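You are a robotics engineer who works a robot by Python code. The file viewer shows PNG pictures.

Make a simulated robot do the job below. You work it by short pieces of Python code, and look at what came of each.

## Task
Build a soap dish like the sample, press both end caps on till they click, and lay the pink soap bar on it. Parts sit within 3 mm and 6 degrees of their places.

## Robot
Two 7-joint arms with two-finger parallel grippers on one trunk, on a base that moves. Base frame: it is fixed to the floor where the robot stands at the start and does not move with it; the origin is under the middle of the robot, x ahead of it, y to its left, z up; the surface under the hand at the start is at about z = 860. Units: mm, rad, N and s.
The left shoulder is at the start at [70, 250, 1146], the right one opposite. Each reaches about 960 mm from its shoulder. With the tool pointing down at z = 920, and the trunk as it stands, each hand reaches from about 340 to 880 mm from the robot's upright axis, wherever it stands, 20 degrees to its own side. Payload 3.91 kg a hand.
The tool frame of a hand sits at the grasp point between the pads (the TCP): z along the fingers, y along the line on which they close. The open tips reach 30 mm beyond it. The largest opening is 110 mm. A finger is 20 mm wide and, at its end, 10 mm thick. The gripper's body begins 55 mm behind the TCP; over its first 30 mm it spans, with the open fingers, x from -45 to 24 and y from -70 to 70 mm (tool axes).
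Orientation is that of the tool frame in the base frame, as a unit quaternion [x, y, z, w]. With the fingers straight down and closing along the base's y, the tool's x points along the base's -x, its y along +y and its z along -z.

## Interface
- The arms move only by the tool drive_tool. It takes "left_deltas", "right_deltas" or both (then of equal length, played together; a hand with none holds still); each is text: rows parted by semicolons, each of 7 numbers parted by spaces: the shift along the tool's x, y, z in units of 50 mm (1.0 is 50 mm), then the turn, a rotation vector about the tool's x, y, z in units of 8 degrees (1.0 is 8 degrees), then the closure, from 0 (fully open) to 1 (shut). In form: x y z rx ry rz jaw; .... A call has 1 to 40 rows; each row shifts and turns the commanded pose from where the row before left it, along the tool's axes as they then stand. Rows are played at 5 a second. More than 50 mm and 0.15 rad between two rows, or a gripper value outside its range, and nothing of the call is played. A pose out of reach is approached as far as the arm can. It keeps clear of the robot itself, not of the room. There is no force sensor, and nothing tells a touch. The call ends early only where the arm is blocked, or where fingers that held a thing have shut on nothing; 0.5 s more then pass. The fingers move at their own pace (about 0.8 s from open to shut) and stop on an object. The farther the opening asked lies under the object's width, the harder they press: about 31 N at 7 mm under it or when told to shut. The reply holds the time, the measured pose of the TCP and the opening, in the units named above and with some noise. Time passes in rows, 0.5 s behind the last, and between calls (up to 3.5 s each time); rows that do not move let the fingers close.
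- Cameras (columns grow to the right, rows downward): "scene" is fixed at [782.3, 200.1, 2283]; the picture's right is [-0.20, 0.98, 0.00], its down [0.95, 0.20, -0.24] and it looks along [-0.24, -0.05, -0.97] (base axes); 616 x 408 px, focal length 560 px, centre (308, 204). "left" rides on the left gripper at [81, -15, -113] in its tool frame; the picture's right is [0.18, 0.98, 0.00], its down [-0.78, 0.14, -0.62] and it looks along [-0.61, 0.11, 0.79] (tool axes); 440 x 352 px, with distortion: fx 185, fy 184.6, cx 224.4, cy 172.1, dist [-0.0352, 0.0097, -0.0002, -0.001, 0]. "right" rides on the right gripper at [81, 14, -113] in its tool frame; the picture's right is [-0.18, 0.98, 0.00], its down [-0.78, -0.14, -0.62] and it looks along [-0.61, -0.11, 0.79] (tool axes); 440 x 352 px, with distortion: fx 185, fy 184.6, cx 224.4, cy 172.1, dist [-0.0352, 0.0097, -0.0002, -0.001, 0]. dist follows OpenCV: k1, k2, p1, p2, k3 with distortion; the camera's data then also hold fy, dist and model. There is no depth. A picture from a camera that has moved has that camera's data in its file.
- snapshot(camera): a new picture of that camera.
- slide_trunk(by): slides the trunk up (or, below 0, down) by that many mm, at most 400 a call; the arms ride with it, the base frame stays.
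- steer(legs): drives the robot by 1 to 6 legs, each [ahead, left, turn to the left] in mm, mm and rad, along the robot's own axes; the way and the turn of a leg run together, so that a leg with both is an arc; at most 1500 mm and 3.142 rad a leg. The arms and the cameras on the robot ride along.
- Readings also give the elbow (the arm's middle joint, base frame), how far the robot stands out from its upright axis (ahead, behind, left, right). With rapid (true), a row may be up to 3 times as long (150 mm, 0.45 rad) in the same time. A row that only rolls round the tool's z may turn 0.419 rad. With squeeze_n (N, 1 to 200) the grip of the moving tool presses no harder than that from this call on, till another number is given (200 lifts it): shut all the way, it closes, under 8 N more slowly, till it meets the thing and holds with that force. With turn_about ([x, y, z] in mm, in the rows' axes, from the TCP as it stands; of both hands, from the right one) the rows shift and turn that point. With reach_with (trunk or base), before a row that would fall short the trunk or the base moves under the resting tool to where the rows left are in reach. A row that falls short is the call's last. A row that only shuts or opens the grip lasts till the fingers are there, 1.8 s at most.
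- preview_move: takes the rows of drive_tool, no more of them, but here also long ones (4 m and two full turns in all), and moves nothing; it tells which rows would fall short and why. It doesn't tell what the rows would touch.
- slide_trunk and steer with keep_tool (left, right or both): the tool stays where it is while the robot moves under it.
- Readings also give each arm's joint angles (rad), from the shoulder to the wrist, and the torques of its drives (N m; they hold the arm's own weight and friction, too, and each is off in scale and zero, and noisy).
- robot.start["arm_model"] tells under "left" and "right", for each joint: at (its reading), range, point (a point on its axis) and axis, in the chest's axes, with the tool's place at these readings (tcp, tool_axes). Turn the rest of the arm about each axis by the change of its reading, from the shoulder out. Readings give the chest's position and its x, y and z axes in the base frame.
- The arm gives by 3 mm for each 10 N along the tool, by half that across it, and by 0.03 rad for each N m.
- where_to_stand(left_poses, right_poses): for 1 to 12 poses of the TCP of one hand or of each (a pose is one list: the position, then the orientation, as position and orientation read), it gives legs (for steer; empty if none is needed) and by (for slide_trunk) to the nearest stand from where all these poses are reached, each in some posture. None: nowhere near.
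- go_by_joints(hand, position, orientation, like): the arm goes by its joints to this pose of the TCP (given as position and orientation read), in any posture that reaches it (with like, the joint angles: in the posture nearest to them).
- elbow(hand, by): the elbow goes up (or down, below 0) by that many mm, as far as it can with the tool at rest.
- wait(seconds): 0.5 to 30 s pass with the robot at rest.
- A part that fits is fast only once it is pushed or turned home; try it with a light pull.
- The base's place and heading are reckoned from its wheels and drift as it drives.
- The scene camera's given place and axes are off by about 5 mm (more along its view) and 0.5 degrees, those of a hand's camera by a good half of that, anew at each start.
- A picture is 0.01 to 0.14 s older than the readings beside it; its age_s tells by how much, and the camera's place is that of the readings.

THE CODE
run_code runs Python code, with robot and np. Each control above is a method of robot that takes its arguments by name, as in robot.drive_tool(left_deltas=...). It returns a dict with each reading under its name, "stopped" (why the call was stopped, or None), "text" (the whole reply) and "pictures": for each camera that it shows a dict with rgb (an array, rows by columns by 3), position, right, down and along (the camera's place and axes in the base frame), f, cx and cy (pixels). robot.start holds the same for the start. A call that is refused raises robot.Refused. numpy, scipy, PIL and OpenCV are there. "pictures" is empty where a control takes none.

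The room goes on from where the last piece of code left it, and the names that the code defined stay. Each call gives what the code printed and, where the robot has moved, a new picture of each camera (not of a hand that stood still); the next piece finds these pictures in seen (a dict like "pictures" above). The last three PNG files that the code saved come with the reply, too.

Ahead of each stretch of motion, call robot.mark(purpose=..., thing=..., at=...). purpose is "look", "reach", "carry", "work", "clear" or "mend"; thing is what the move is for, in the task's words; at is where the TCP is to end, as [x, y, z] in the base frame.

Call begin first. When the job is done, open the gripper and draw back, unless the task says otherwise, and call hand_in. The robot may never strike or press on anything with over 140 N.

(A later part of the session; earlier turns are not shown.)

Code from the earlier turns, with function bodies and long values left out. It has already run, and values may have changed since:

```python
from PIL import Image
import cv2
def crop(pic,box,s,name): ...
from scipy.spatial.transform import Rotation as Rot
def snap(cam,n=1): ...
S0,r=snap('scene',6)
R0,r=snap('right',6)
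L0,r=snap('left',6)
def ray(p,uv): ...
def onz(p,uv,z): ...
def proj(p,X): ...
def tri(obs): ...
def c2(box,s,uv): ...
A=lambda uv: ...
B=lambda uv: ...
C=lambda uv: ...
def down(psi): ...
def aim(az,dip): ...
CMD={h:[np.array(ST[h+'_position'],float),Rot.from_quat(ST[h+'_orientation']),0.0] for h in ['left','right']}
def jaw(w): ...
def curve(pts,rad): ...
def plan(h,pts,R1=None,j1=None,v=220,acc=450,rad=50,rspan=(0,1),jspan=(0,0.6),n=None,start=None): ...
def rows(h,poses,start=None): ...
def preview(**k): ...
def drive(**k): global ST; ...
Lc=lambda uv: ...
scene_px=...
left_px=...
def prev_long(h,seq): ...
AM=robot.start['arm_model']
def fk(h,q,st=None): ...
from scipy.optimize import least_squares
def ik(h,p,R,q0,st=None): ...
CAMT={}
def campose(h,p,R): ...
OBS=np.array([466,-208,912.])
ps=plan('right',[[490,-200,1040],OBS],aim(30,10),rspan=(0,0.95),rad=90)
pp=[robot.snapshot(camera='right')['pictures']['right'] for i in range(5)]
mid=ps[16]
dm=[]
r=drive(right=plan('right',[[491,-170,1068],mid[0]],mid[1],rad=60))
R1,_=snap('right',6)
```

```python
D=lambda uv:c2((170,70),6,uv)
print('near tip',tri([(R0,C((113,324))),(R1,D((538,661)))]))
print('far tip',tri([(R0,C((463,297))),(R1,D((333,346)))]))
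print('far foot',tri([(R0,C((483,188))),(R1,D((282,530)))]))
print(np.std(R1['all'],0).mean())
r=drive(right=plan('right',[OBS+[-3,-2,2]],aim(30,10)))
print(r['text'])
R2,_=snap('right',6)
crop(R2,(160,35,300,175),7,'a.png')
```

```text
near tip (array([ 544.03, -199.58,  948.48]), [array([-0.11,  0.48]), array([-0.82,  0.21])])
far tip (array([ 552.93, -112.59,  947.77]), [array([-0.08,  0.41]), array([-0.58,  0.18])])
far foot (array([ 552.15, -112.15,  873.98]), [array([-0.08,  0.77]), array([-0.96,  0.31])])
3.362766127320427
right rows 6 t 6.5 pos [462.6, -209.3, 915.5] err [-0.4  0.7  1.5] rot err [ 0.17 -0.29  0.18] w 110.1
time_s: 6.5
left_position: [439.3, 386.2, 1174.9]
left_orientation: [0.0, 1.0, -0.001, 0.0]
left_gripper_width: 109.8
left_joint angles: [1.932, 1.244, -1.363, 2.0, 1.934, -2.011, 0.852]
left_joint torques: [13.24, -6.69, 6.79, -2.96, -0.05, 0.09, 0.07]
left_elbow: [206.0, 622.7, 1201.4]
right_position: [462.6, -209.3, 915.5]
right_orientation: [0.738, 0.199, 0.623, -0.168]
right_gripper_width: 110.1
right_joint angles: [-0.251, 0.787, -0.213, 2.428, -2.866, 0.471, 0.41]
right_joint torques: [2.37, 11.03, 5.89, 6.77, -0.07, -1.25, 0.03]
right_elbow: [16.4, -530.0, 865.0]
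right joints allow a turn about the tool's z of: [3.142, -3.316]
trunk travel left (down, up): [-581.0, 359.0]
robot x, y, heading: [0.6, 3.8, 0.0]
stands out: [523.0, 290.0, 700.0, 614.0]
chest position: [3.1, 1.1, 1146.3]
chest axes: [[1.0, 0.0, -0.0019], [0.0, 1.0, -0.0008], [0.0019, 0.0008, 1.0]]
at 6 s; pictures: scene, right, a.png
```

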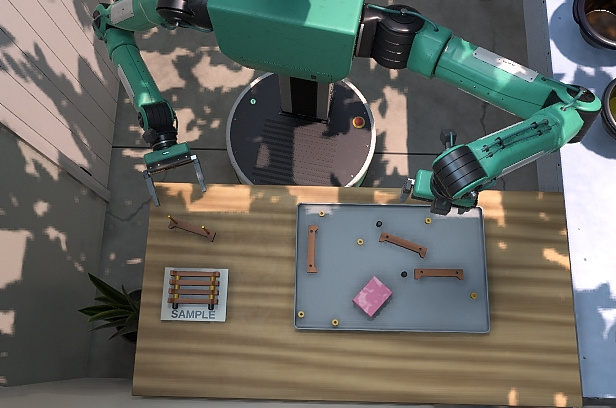

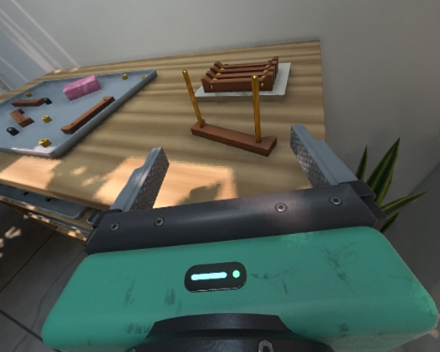

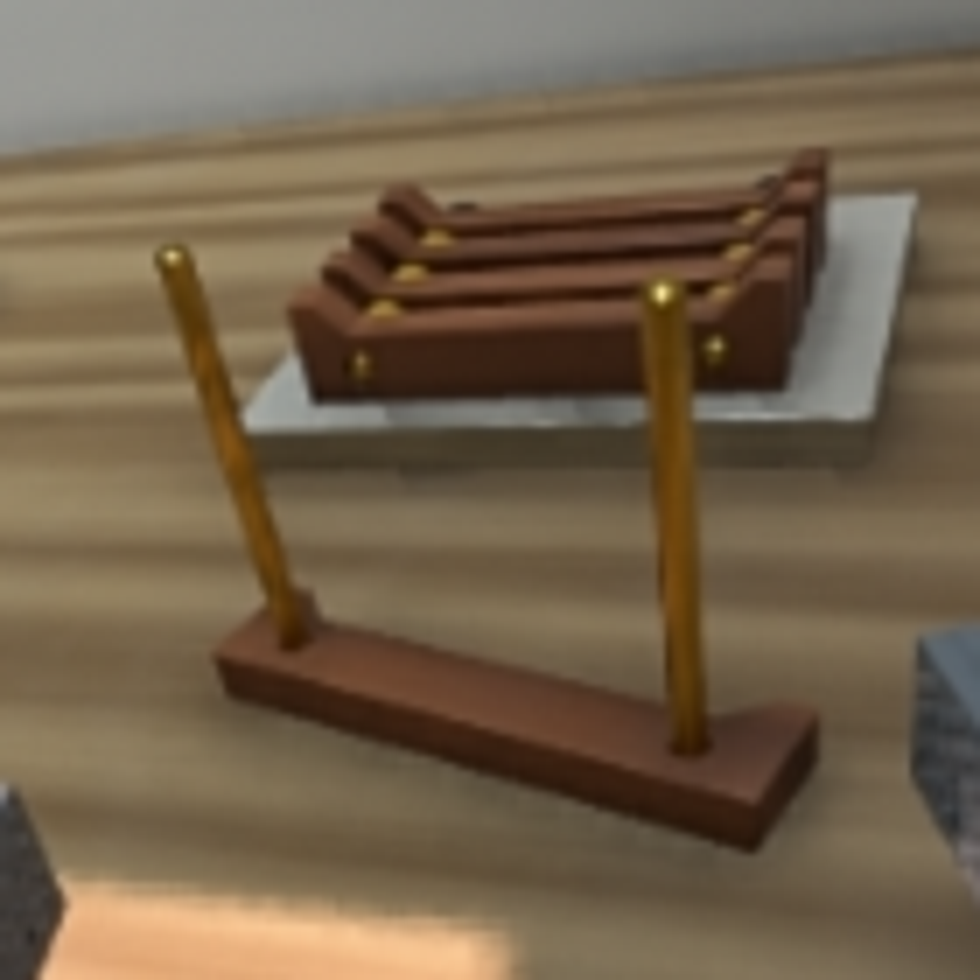

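```python
E=lambda uv:c2((160,35),7,uv)
print('near tip',tri([(R0,C((113,324))),(R1,D((538,661))),(R2,E((662,303)))]))
print('far tip',tri([(R0,C((463,297))),(R1,D((333,348))),(R2,E((173,263)))]))
print('far foot',tri([(R0,C((483,188))),(R1,D((282,530))),(R2,E((293,641)))]))
print('near foot',tri([(R0,C((183,215))),(R2,E((689,744)))]))
for uv,z in [((214,655),872),((760,810),872),((820,712),872),((752,853),860),((226,695),860)]: print(onz(R2,E(uv),z))
robot.mark(purpose='reach',thing='spacer',at=[499,274,895])
ps=plan('left',[[497,282,1030],[499,274,975]],down(-96),jaw(40),rad=80)
print(preview(left=ps))
r=drive(left=ps)
print(r['text'])
L1,_=snap('left',6)
crop(L1,(0,0,440,240),3,'a.png')
```

```text
near tip (array([ 545.72, -200.42,  944.94]), [array([0.27, 0.6 ]), array([-0.37,  1.58]), array([-1.11, -0.76])])
far tip (array([ 554.12, -112.72,  945.35]), [array([0.09, 0.5 ]), array([-0.15,  0.91]), array([-0.83, -0.32])])
far foot (array([ 553.34, -112.49,  872.11]), [array([-0.06,  1.03]), array([-0.44,  0.84]), array([-1.08,  0.17])])
near foot (array([ 544.68, -200.43,  871.09]), [array([-0.36,  0.62]), array([-1.15,  0.86])])
[545.81 -99.56 872.  ]
[ 533.37 -218.26  872.  ]
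[ 559.43 -219.51  872.  ]
[ 535.51 -216.07  860.  ]
[547.72 -96.67 860.  ]
every row is in reach
left rows 14 t 10.2 pos [497.4, 274.2, 974.9] err [-1.6  0.2 -0.1] rot err [0.17 0.15 0.41] w 39.8
time_s: 10.2
left_position: [497.4, 274.2, 974.9]
left_orientation: [0.741, 0.672, 0.0, -0.002]
left_gripper_width: 39.8
left_joint angles: [1.548, 1.03, -1.487, 2.079, 1.59, -1.637, -0.621]
left_joint torques: [18.33, 0.31, 7.85, 0.04, 0.12, -0.08, 0.17]
left_elbow: [291.6, 584.3, 1141.6]
right_position: [462.9, -209.5, 915.4]
right_orientation: [0.738, 0.199, 0.623, -0.168]
right_gripper_width: 110.1
right_joint angles: [-0.25, 0.789, -0.213, 2.429, -2.866, 0.473, 0.412]
right_joint torques: [1.6, 10.74, 6.84, 7.28, -0.09, -1.45, -0.04]
right_elbow: [15.0, -528.7, 865.7]
left joints allow a turn about the tool's z of: [2.269, -3.491]
trunk travel left (down, up): [-581.0, 359.0]
robot x, y, heading: [0.6, 3.8, 0.0]
stands out: [555.0, 290.0, 655.0, 615.0]
chest position: [3.2, 0.0, 1145.5]
chest axes: [[1.0, 0.0, -0.0024], [0.0, 1.0, -0.0001], [0.0024, 0.0001, 1.0]]
at 10 s; pictures: scene, left, a.png
```

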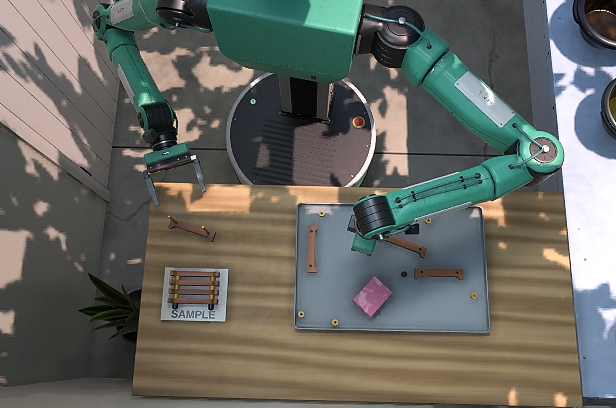

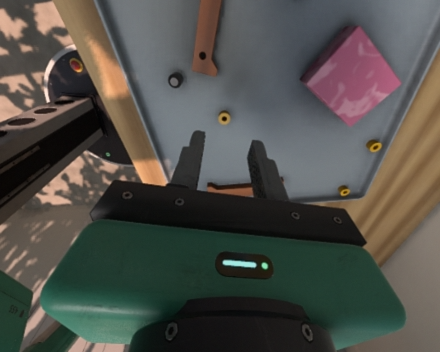

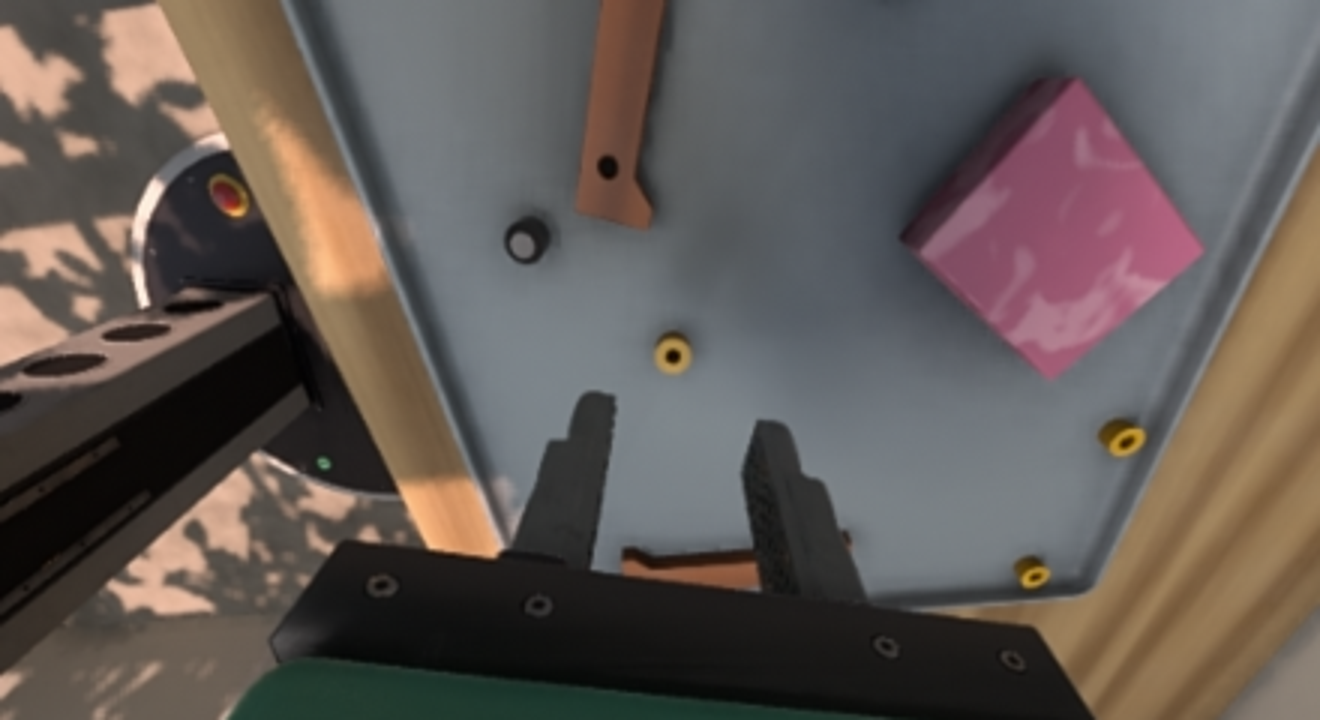

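```python
def tiles(items,name,half=12,s=14,cols=4):
    ims=[]
    for it in items:
        p,uv=it[0],it[1]
        M=np.array([[s,0,half*s-uv[0]*s],[0,s,half*s-uv[1]*s]],float)
        im=cv2.warpAffine(np.clip(p['rgb'],0,255).astype(np.uint8),M,(2*half*s,2*half*s),flags=cv2.INTER_CUBIC)
        cv2.drawMarker(im,(half*s,half*s),(0,255,255),cv2.MARKER_CROSS,10,1)
        for ln in it[2:]:
            q=np.atleast_2d(ln)*s+M[:,2]
            if len(q)==1: cv2.drawMarker(im,tuple(int(x) for x in np.round(q[0])),(255,0,0),cv2.MARKER_CROSS,10,1)
            else: cv2.polylines(im,[np.round(q).astype(np.int32)],False,(255,0,0),1,cv2.LINE_AA)
        ims.append(im)
    cols=min(cols,len(ims))
    while len(ims)%cols: ims.append(np.zeros_like(ims[0]))
    Image.fromarray(np.vstack([np.hstack(ims[i:i+cols]) for i in range(0,len(ims),cols)])).save(name)
from scipy.ndimage import map_coordinates
def dark(p,uv,r,sign=1):
    g=p['rgb'][...,0].astype(float)*sign; uv=np.array(uv,float)
    yy,xx=np.mgrid[-r:r:21j,-r:r:21j]; m=xx**2+yy**2<=r*r
    for i in range(10):
        v=map_coordinates(g,[uv[1]+yy[m],uv[0]+xx[m]],order=1)
        w=np.clip((v.min()+np.percentile(v,85))/2+0.1*np.ptp(v)-v,0,None)
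        uv=uv+[w@xx[m]/w.sum(),w@yy[m]/w.sum()]
    return uv
F=lambda uv:c2((0,0),3,uv)
OB=[]  # (name, cam, pic, uv, sigma)
for n in ['sp1','sp2','sp3','sp4','sp6','s1a','s1b','s2a','s2b','s3a','s3b']:
    OB.append((n,'scene',S0,dark(S0,B(scene_px[n]),2.0),0.3)); OB.append((n,'left',L0,dark(L0,Lc(left_px[n]),2.2 if n not in('sp6','sp4') else 1.6),0.3))
OB.append(('sp5','scene',S0,dark(S0,B((97,715)),2),0.3))
for n,uv,rr in [('sp2',(673,356),4),('sp6',(1125,441),3.5),('sp5',(1034,577),2.5),('s2a',(607,167),5)]:
    OB.append((n,'left',L1,dark(L1,F(uv),rr),0.3))
for n in ['cap1','cap2','so1','so2','so3','so4']:
    OB.append((n,'scene',S0,B(scene_px[n]),0.6)); OB.append((n,'left',L0,Lc(left_px[n]),0.6))
for n,uv in [('cap1',(523,245)),('so1',(918,254)),('so2',(1076,79)),('so3',(1205,251)),('so4',(1052,379))]:
    OB.append((n,'left',L1,F(uv),0.6))
for n,l in dict(ntip=[(R0,C((113,324))),(R1,D((538,661))),(R2,E((662,303))),(S0,A((232,172)))],ftip=[(R0,C((463,297))),(R1,D((333,348))),(R2,E((173,263))),(S0,A((503,258)))],ffoot=[(R0,C((483,190))),(R1,D((282,530))),(R2,E((293,641))),(S0,A((550,308)))],nfoot=[(R0,C((183,217))),(R2,E((689,744))),(S0,A((296,226)))]).items():
    for p,uv in l: OB.append((n,'scene' if p is S0 else 'right',p,uv,0.5))
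for n,p,uv,rr in [('sp1',R0,(343.5,23),2.5),('sp2',R0,(398,45),2.5),('s1a',R0,(332,57),2),('s1b',R0,(333,101),2),('sp1',R1,(98.5,74.5),2)]:
    OB.append((n,'right',p,dark(p,uv,rr),0.4))
tiles([(o[2],o[3]) for o in OB if o[2] is L1]+[(o[2],o[3]) for o in OB[-5:]],'a.png',half=10,s=12,cols=5)
CAL={c:np.zeros(6) for c in ['scene','left','right']}
def fix(p,c,e=None):
    e=CAL[c] if e is None else e
    M=np.array([p['right'],p['down'],p['along']]).T; u,_,vt=np.linalg.svd(M); M=u@vt
    q=dict(p); q['position']=p['position']+M@e[:3]
    q['right'],q['down'],q['along']=(M@Rot.from_rotvec(np.radians(e[3:])).as_matrix()).T
    return q
PT={}
def bundle(verbose=True):
    names=sorted({o[0] for o in OB}); pics=[]
    for o in OB:
        if o[1]!='scene' and not any(o[2] is p for p in pics): pics.append(o[2])
    for n in names:
        if n not in PT: PT[n]=tri([(fix(o[2],o[1]),o[3]) for o in OB if o[0]==n])[0]
    cams=['scene','left','right']
    x0=np.r_[np.concatenate([CAL[c] for c in cams]),np.concatenate([PT[n] for n in names]),np.zeros(6*len(pics))]
    grp={}
    for o in OB: grp.setdefault(id(o[2]),[]).append(o)
    pi={id(p):i for i,p in enumerate(pics)}
    def f(x):
        cal=x[:18].reshape(3,6); X=dict(zip(names,x[18:18+3*len(names)].reshape(-1,3))); pe=x[18+3*len(names):].reshape(-1,6)
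        res=[]
        for k,os_ in grp.items():
            c=os_[0][1]; q=fix(os_[0][2],c,cal[cams.index(c)]+(pe[pi[k]] if k in pi else 0))
            res.append(((np.atleast_2d(proj(q,[X[o[0]] for o in os_]))-[o[3] for o in os_])/np.array([o[4] for o in os_])[:,None]).ravel())
        res.append((cal/np.array([[5,5,10,.5,.5,.5],[2.5,2.5,3,.35,.35,.3],[2.5,2.5,3,.35,.35,.3]])).ravel())
        res.append((pe/[.3,.3,.3,.06,.06,.06]).ravel())
        for g in (['sp%d'%i for i in range(1,7)],['s1a','s1b','s2a','s2b','s3a','s3b'],['cap1','cap2'],['so1','so2','so3','so4'],['ntip','ftip'],['nfoot','ffoot']):
            z=np.array([X[n][2] for n in g]); res.append((z-z.mean())/0.2)
        d=np.array([np.linalg.norm(X[a]-X[b]) for a,b in [('s1a','s1b'),('s2a','s2b'),('s3a','s3b'),('ntip','ftip'),('nfoot','ffoot')]]); res.append((d-d.mean())/0.2)
        res.append((X['ntip']-X['nfoot'])[:2]/0.2); res.append((X['ftip']-X['ffoot'])[:2]/0.2)
        return np.concatenate(res)
    s=least_squares(f,x0,loss='soft_l1',f_scale=2)
    sd=np.sqrt(np.diag(np.linalg.inv(s.jac.T@s.jac)))
    for i,c in enumerate(cams): CAL[c]=s.x[6*i:6*i+6]; print(c,CAL[c],'+-',sd[6*i:6*i+6])
    for i,n in enumerate(names):
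        PT[n]=s.x[18+3*i:21+3*i]
        if verbose: print(n,PT[n],sd[18+3*i:21+3*i])
    print('rms',np.sqrt(np.mean(s.fun**2)),'max',np.abs(s.fun).max(),'pitch',np.linalg.norm(PT['s1a']-PT['s1b']))
    return s
s=bundle()
```

```text
scene [ 0.47 -0.48  7.45  0.28 -0.22 -0.47] +- [4.41 4.52 3.05 0.19 0.17 0.17]
left [-2.4   0.98 -3.29 -0.07  0.19 -0.06] +- [1.12 1.58 1.39 0.21 0.17 0.16]
right [-0.24  0.14 -0.9  -0.31  0.08 -0.05] +- [1.13 1.3  1.7  0.23 0.12 0.18]
cap1 [438.12 308.43 875.37] [0.88 0.86 2.78]
cap2 [552.18 393.27 875.35] [1.4  1.37 2.79]
ffoot [ 555.03 -112.61  869.5 ] [1.25 0.59 1.6 ]
ftip [ 555.04 -112.63  943.74] [1.25 0.59 1.42]
nfoot [ 546.98 -200.65  869.46] [1.48 0.65 1.61]
ntip [ 546.98 -200.68  943.67] [1.47 0.65 1.42]
s1a [494.85 143.96 875.3 ] [0.81 0.73 1.76]
s1b [581.7  160.2  875.29] [0.89 0.8  1.76]
s2a [467.87 334.7  875.3 ] [0.72 0.68 1.77]
s2b [481.45 422.02 875.31] [0.9  0.87 1.77]
s3a [537.7  434.89 875.31] [0.98 1.   1.77]
s3b [520.87 521.67 875.3 ] [1.1  1.14 1.77]
so1 [574.94 319.46 887.08] [0.99 0.93 2.01]
so2 [605.45 370.6  887.09] [1.04 0.97 2.01]
so3 [675.21 329.88 887.09] [1.27 1.1  2.01]
so4 [644.55 279.42 887.07] [1.22 1.08 2.01]
sp1 [443.19 159.76 874.03] [0.78 0.73 1.68]
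sp2 [494.57 270.54 874.02] [0.71 0.7  1.69]
sp3 [402.94 430.28 874.03] [0.87 0.89 1.69]
sp4 [568.   572.04 874.02] [1.26 1.32 1.69]
sp5 [703.27 162.75 874.04] [1.13 1.05 1.69]
sp6 [705.13 247.72 874.07] [1.03 1.06 1.69]
rms 0.822608069819312 max 9.499697030658279 pitch 88.35812541272591
at 10 s; pictures: a.png
```

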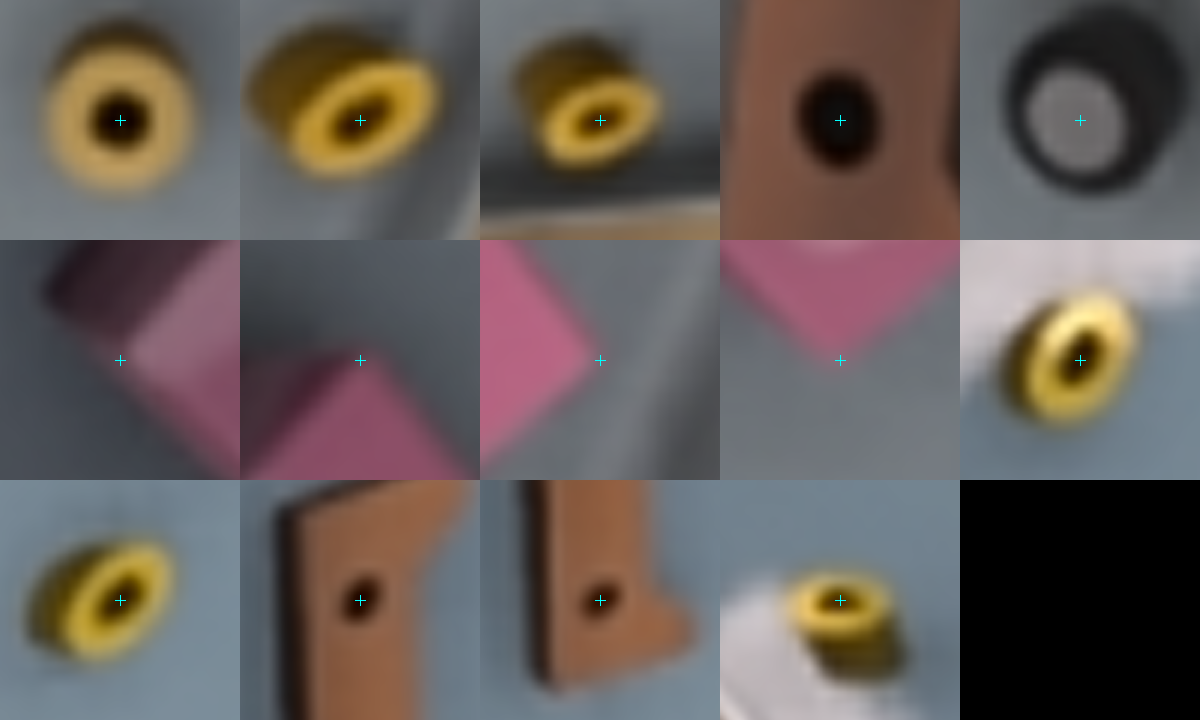

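```python
for o in OB:
    e=proj(fix(o[2],o[1]),PT[o[0]])-o[3]
    if np.abs(e).max()>0.9: print(o[0],o[1],o[3],e)
r=drive(left=plan('left',[[495.5,270.3,915]],j1=jaw(34)))
L2,_=snap('left',6)
crop(L2,(170,100,300,210),8,'a.png')
q=fix(L2,'left'); print(proj(q,PT['sp2']))
Rt=Rot.from_quat(r['left_orientation']); print(Rt.inv().apply(L2['position']-r['left_position']))
```

```text
sp6 left [158.68 172.93] [ 1.28 -2.81]
so1 left [187.8 134.2] [-0.46  1.12]
left rows 4 t 11.5 pos [493.4, 270.1, 914.5] err [-2.1 -0.2 -0.5] rot err [ 0.17  0.15 -0.16] w 33.9
[228.97 140.63]
[  82.2   -15.92 -113.33]
at 11 s; pictures: scene, left, a.png
```

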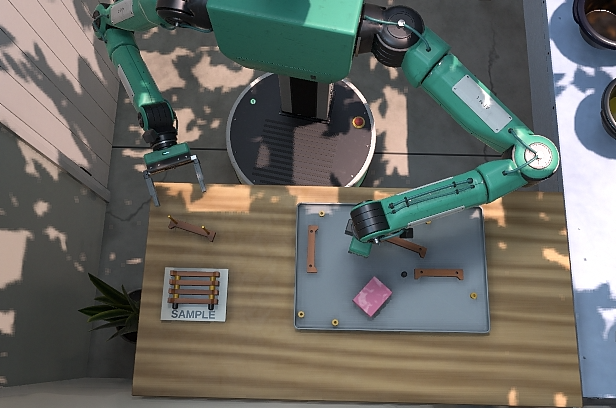

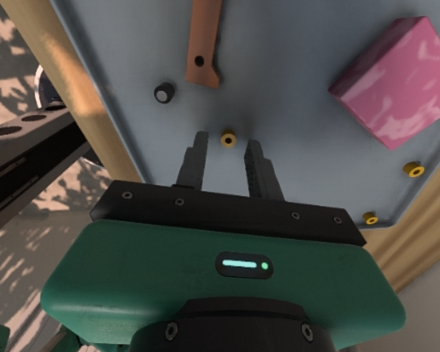

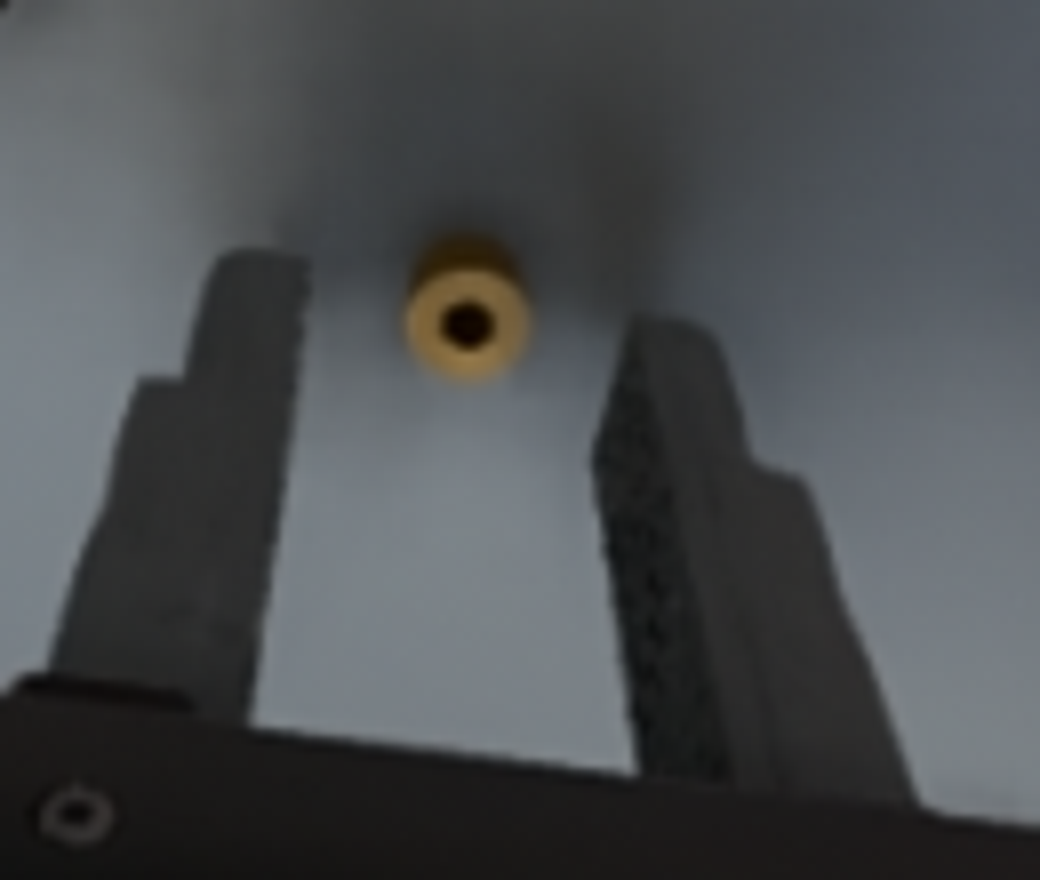

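```python
OB=[o for o in OB if not(o[0]=='sp6' and o[2] is L0)]
OB.append(('sp6','left',L0,Lc(left_px['sp6']),0.5))
for n,rr in [('sp2',5),('s2a',6),('sp6',4),('sp5',2.5)]:
    uv=proj(q,PT[n]); u2=dark(L2,uv,rr); print(n,uv,u2); OB.append((n,'left',L2,u2,0.3))
u2=dark(L2,proj(q,PT['cap1']),7,-1); print(proj(q,PT['cap1']),u2); OB.append(('cap1','left',L2,u2,0.4))
s=bundle()
def mount(h):
    sg=-1 if h=='left' else 1
    M=CAMT[h][1].T; u,_,vt=np.linalg.svd(M); return np.array([81.3,sg*14.6,-112.9]),u@vt
def tool(p,h='left'):
    t,M=mount(h); W=np.array([p['right'],p['down'],p['along']]).T; R=Rot.from_matrix(W@M.T)
    return p['position']-R.apply(t),R
for p,Rc in [(L0,down(0)),(L1,down(-96)),(L2,down(-96))]:
    a,b=tool(p); print(a,np.degrees((b*Rc.inv()).as_rotvec()))
R3,_=snap('right',1); print(R2['position'],R3['position'],R2['along'].tolist(),R3['along'].tolist())
q=fix(L2,'left'); a,b=tool(L2)
ln=[proj(q,a+b.apply([[10,s*17,-20],[10,s*17,30],[-10,s*17,30],[-10,s*17,-20]])) for s in(-1,1)]
def circ(c,r,R=None):
    t=np.linspace(0,2*np.pi,40); d=np.stack([r*np.cos(t),r*np.sin(t),0*t],1)
    return c+(R.apply(d) if R is not None else d)
tiles([(L2,(228,150),*ln,proj(q,circ(PT['sp2'],7.5)),proj(q,circ(PT['sp2']-[0,0,10],7.5)),proj(q,circ(PT['sp2'],3.3)))],'a.png',half=36,s=14)
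tiles([(L2,(164,93),proj(q,circ(PT['cap1'],4.5)),proj(q,circ(PT['cap1']-[0,0,15],7))),(L2,(200,66),proj(q,circ(PT['s2a'],3.5)))],'b.png',half=24,s=14)
```

```text
sp2 [228.97 140.63] [227.94 140.14]
s2a [200.5   61.69] [199.07  60.51]
sp6 [415.88 172.5 ] [415.95 171.74]
sp5 [371.57 220.41] [371.4  220.34]
[163.91  95.52] [161.31  95.38]
scene [ 0.96 -0.51  8.37  0.26 -0.24 -0.44] +- [4.42 4.51 2.91 0.19 0.17 0.17]
left [-0.15  0.8  -3.05 -0.18 -0.09 -0.17] +- [0.93 1.47 1.32 0.18 0.15 0.16]
right [-0.25 -0.14 -0.29 -0.36  0.09 -0.01] +- [1.12 1.3  1.69 0.23 0.12 0.17]
cap1 [438.6  308.68 877.4 ] [0.8  0.78 2.44]
cap2 [552.62 393.06 877.38] [1.4  1.35 2.45]
ffoot [ 555.33 -112.51  869.2 ] [1.24 0.59 1.59]
ftip [ 555.34 -112.53  943.4 ] [1.24 0.59 1.41]
nfoot [ 547.26 -200.42  869.16] [1.47 0.64 1.6 ]
ntip [ 547.26 -200.45  943.32] [1.46 0.64 1.42]
s1a [495.46 143.81 875.78] [0.78 0.71 1.73]
s1b [582.2  159.98 875.79] [0.86 0.79 1.73]
s2a [468.67 334.9  875.77] [0.66 0.63 1.74]
s2b [482.18 422.08 875.79] [0.86 0.82 1.74]
s3a [538.38 434.74 875.8 ] [0.94 0.94 1.74]
s3b [521.57 521.39 875.78] [1.07 1.07 1.74]
so1 [575.64 319.46 886.86] [0.96 0.9  2.  ]
so2 [606.06 370.46 886.88] [1.01 0.92 2.  ]
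so3 [675.45 329.76 886.87] [1.24 1.07 1.99]
so4 [645.   279.42 886.85] [1.18 1.06 1.99]
sp1 [443.77 159.61 873.77] [0.75 0.72 1.65]
sp2 [495.24 270.47 873.76] [0.66 0.67 1.66]
sp3 [403.76 430.4  873.76] [0.82 0.84 1.67]
sp4 [568.77 571.83 873.75] [1.22 1.22 1.67]
sp5 [703.42 162.89 873.75] [1.1  1.02 1.66]
sp6 [704.83 248.3  873.75] [0.95 1.   1.67]
rms 0.37873723135578796 max 1.5599421057075347 pitch 88.23701715225258
[ 441.7   386.57 1174.67] [-0.11 -0.   -0.  ]
[496.31 272.67 974.59] [0.21 0.05 0.27]
[491.88 270.99 915.04] [ 0.09  0.3  -0.17]
[ 386.1 -271.1 1012.9] [ 386.3 -271.3 1012.7] [0.5284, 0.43529999999999996, -0.7289] [0.5281, 0.4353, -0.7291]
at 11 s; pictures: a.png, b.png
```

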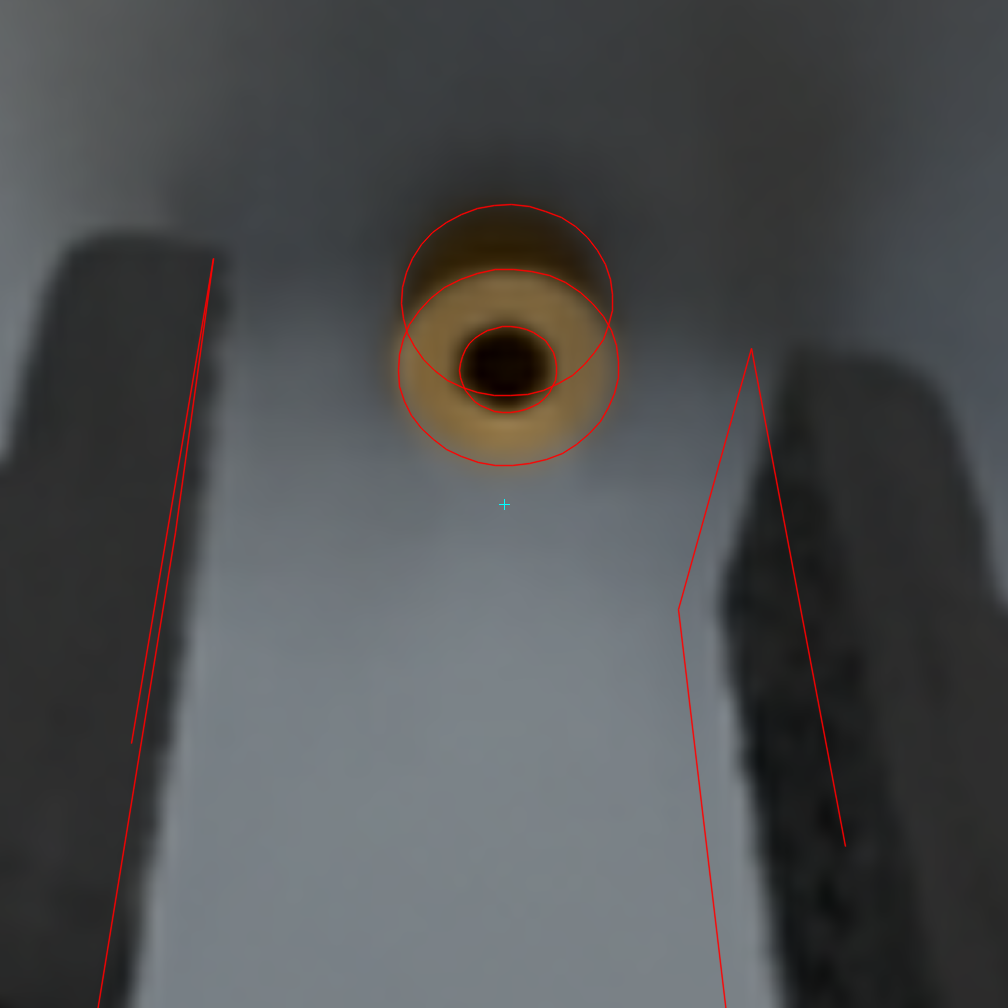

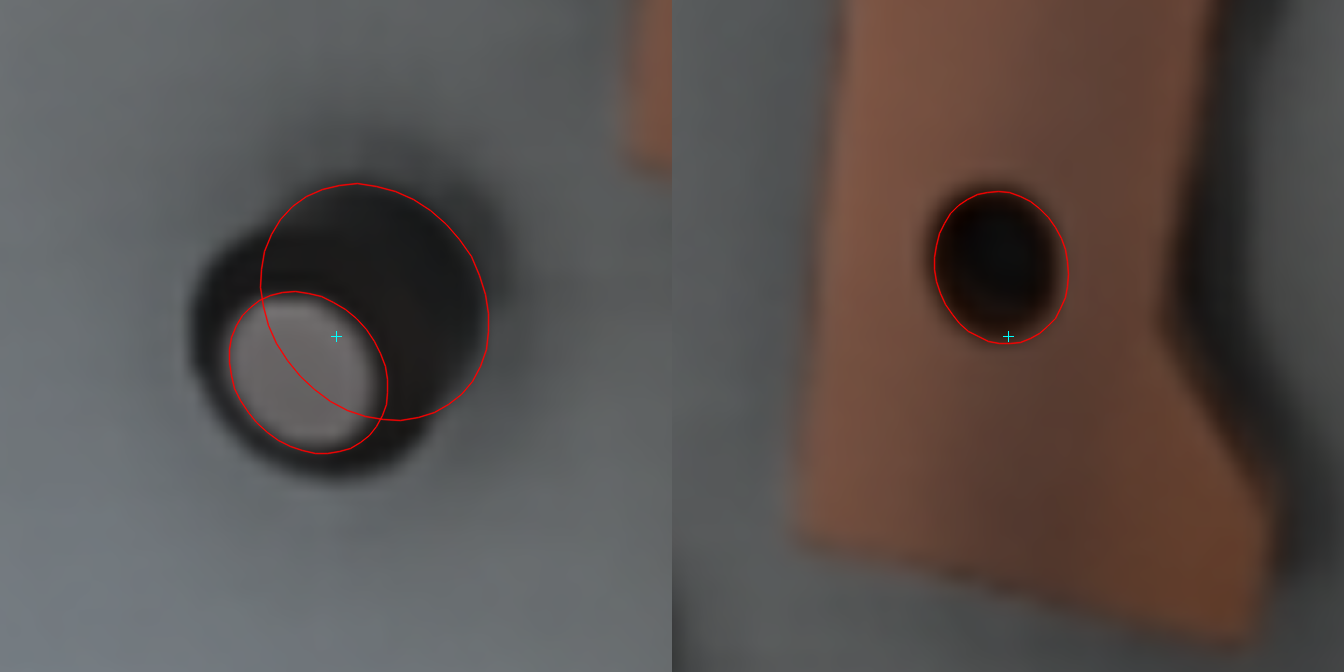

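```python
def grip(h,j,start=None):
    p,R,_=start or CMD[h]; return [(p,R,j)]
ps=plan('left',[CMD['left'][0]+[1.5,-0.2,-18]],v=60,acc=200)
ps+=grip('left',1.0,ps[-1])
r=drive(left=ps)
L3,_=snap('left',6)
crop(L3,(170,100,300,210),8,'a.png')
print(tool(L3)[0], proj(fix(L3,'left'),PT['sp2']), dark(L3,proj(fix(L3,'left'),PT['sp2']),5))
```

```text
left rows 5 t 13.1 pos [494.6, 270.3, 898.0] err [-2.4  0.2  1. ] rot err [0.18 0.32 0.32] w 12.7
[495.26 269.93 898.01] [224.75 148.43] [226.98 148.62]
at 13 s; pictures: scene, left, a.png
```

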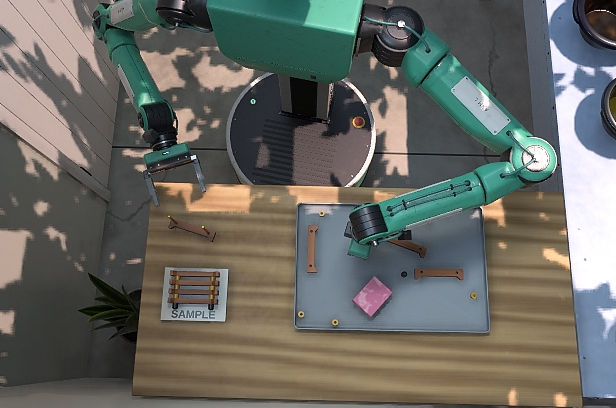

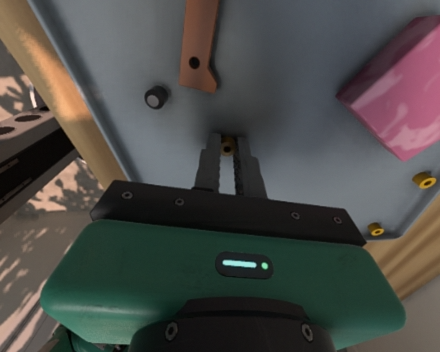

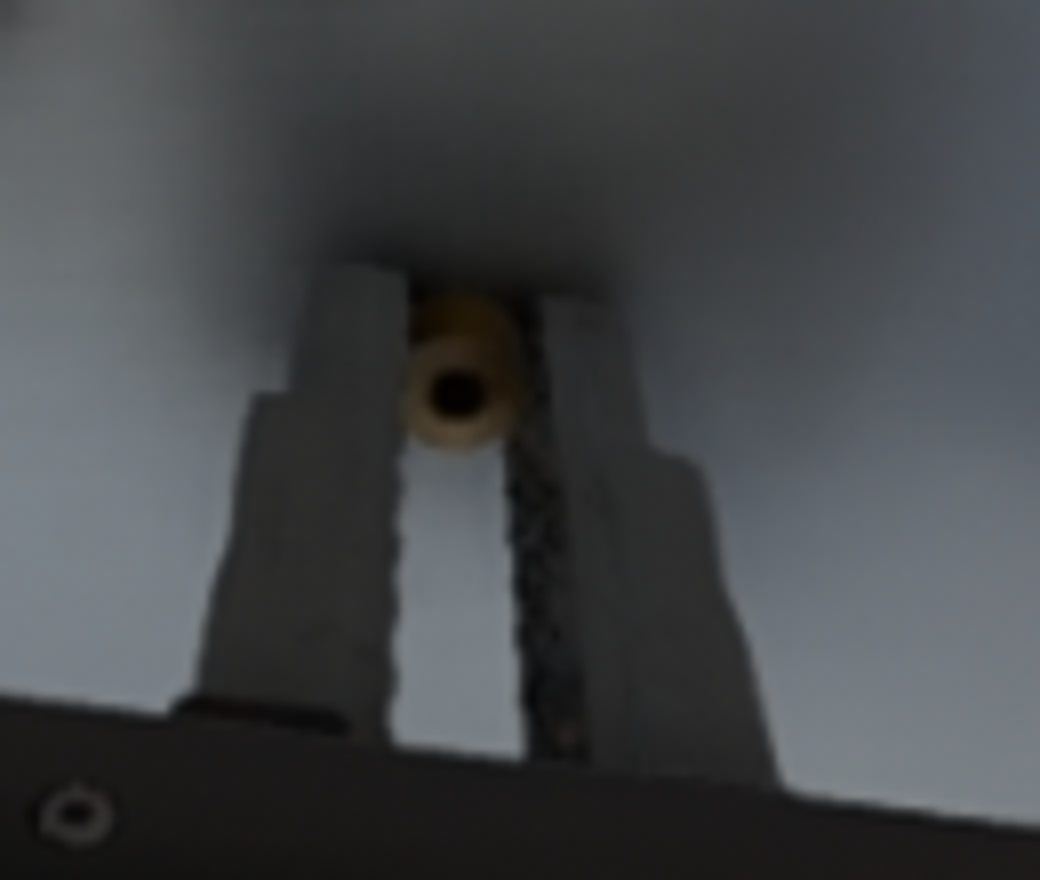

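```python
robot.mark(purpose='carry',thing='spacer',at=[555,-112.5,906])
p0=CMD['left'][0]
ps=plan('left',[p0+[0,0,60],[545,-40,1012],[557,-112.5,1012],[557,-112.5,998]],rad=[60,60,14])
print(preview(left=ps))
r=drive(left=ps)
print(r['text'])
L4,_=snap('left',6); R4,_=snap('right',6)
crop(L4,(170,80,300,210),8,'a.png')
crop(R4,(150,20,290,160),7,'b.png')
```

```text
every row is in reach
left rows 13 t 16.7 pos [555.4, -113.2, 997.4] err [-1.6 -0.7 -0.6] rot err [0.34 0.31 0.16] w 12.7
time_s: 16.7
left_position: [555.4, -113.2, 997.4]
left_orientation: [0.742, 0.67, 0.0, -0.004]
left_gripper_width: 12.7
left_joint angles: [1.614, 0.045, -1.511, 1.443, 1.607, -1.641, -0.271]
left_joint torques: [25.62, 0.02, 8.14, -0.56, 0.16, -0.01, 0.17]
left_elbow: [472.1, 243.9, 1164.8]
right_position: [463.2, -210.4, 914.6]
right_orientation: [0.737, 0.198, 0.624, -0.169]
right_gripper_width: 110.1
right_joint angles: [-0.253, 0.787, -0.209, 2.431, -2.866, 0.473, 0.41]
right_joint torques: [1.49, 11.05, 7.0, 6.96, -0.14, -1.37, -0.07]
right_elbow: [15.9, -529.8, 864.1]
left joints allow a turn about the tool's z of: [2.618, -3.316]
trunk travel left (down, up): [-581.0, 359.0]
robot x, y, heading: [0.6, 3.8, 0.0]
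stands out: [614.0, 290.0, 315.0, 616.0]
chest position: [4.0, -1.0, 1145.1]
chest axes: [[1.0, -0.0001, -0.003], [0.0001, 1.0, 0.0014], [0.003, -0.0014, 1.0]]
at 17 s; pictures: scene, left, a.png, b.png
```

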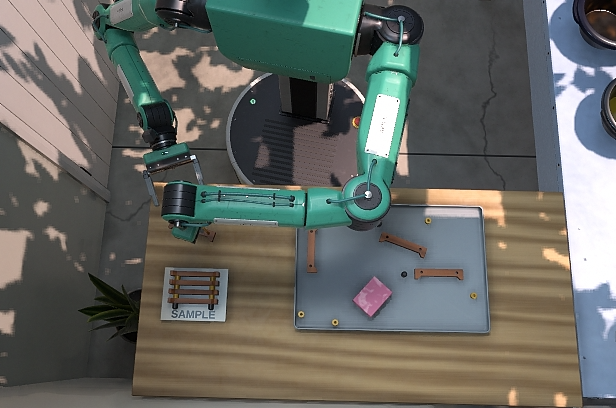

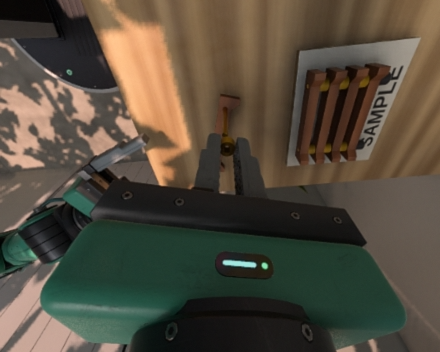

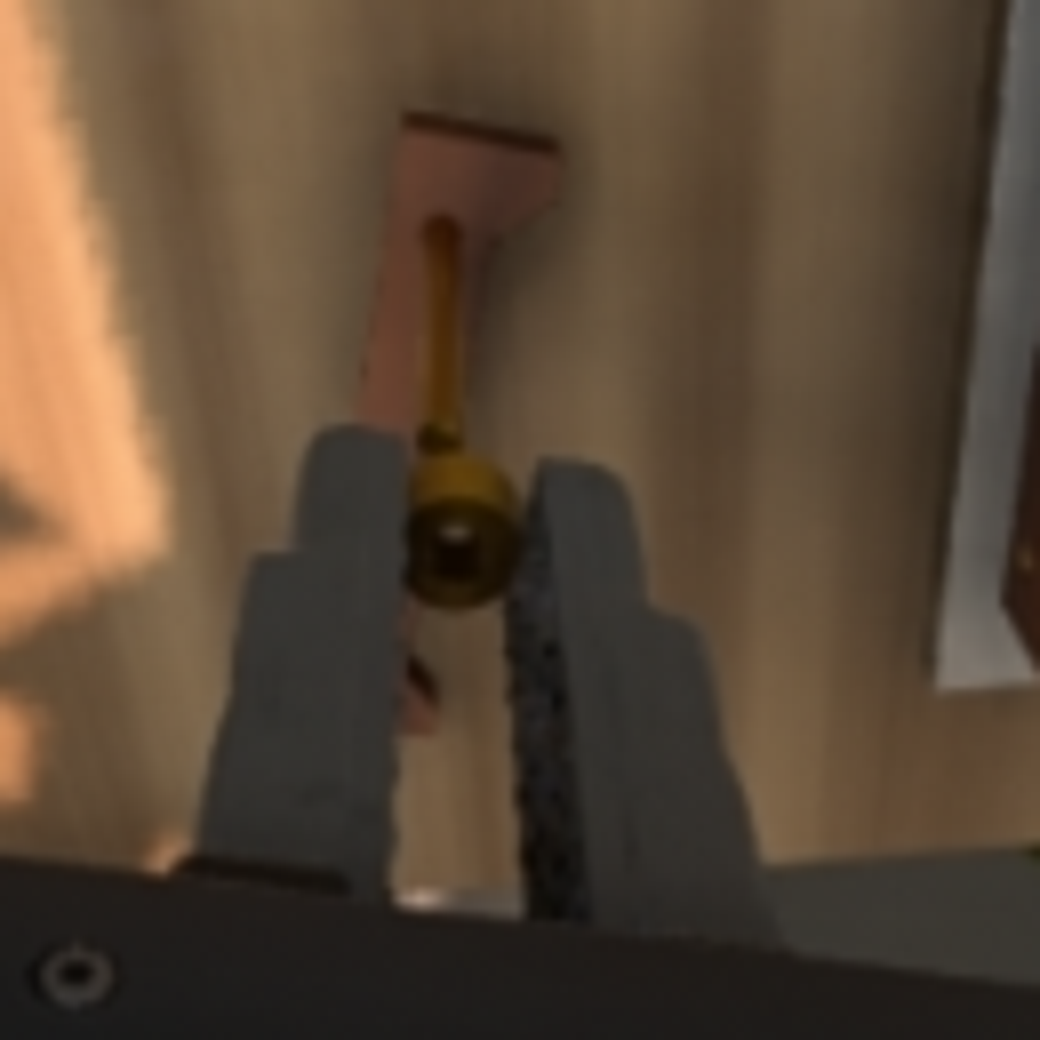

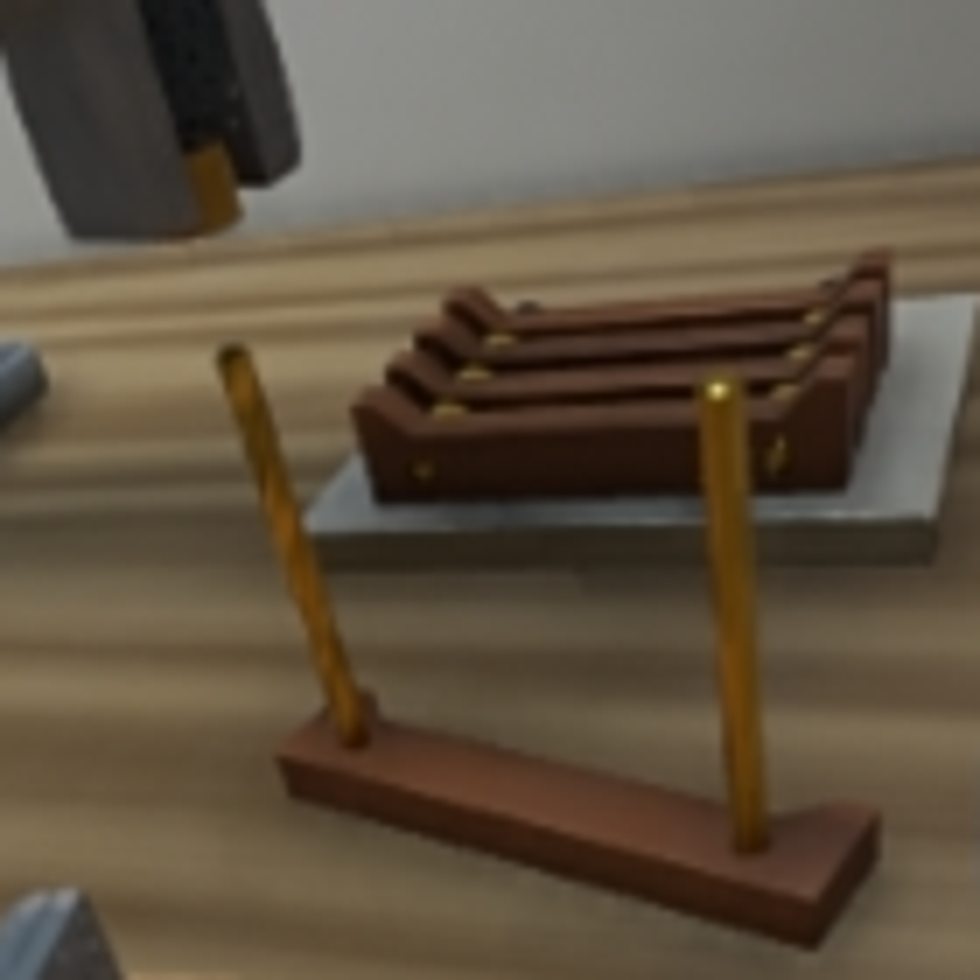

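```python
def gam(p,g=0.7):
    q=dict(p); q['rgb']=255*np.clip(p['rgb']/255*1.3,0,1)**g; return q
def anchor(q,X,uv):
    q=dict(q); d=ray(q,uv)[0]; v=X-q['position']; q['position']=q['position']+(v-d*(v@d)); return q
def cyl(q,top,r,h):
    top=np.array(top,float); v=top-q['position']; v[2]=0; d=np.linalg.norm(v); v/=d; n=np.array([-v[1],v[0],0]); o=[]
    for s in(-1,1):
        e=top+s*n*r*np.sqrt(1-(r/d)**2)-v*r*r/d; o.append(proj(q,np.linspace(e,e-[0,0,h],8)))
    return [proj(q,circ(top,r)),proj(q,circ(top-[0,0,h],r))]+o
tipL=c2((170,80),8,(441,432)); footL=c2((170,80),8,(441,232)); tipR=c2((150,20),7,(236,362))
ql=fix(L4,'left'); qr=fix(R4,'right')
print(proj(ql,PT['ftip']),tipL,proj(ql,PT['ffoot']),footL,proj(qr,PT['ftip']),tipR)
print(onz(ql,tipL,PT['ftip'][2]),onz(ql,footL,PT['ffoot'][2]))
ql=anchor(ql,PT['ftip'],tipL); qr=anchor(qr,PT['ftip'],tipR)
sp=onz(ql,(226.98,148.62),973.7); print(sp,PT['ftip'],tool(L4)[0])
tiles([(gam(L4),(226,132),*cyl(ql,sp,7.8,10),*cyl(ql,PT['ftip'],3,74)),(gam(R4),(181,60),*cyl(qr,sp,7.8,10),*cyl(qr,PT['ftip'],3,74))],'a.png',half=28,s=14)
tiles([(gam(L4),(226,132)),(gam(R4),(181,60))],'b.png',half=28,s=14)
crop(gam(L4),(285,45,425,175),8,'c.png')
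```

```text
[226.34 133.37] [224.69 133.56] [226.3  108.51] [224.69 108.56] [183.34  71.65] [183.29  71.29]
[ 553.69 -112.88  943.4 ] [ 553.21 -112.75  869.2 ]
[ 557.5  -111.98  973.7 ] [ 555.34 -112.53  943.4 ] [ 553.95 -112.91  997.86]
at 17 s; pictures: a.png, b.png, c.png
```

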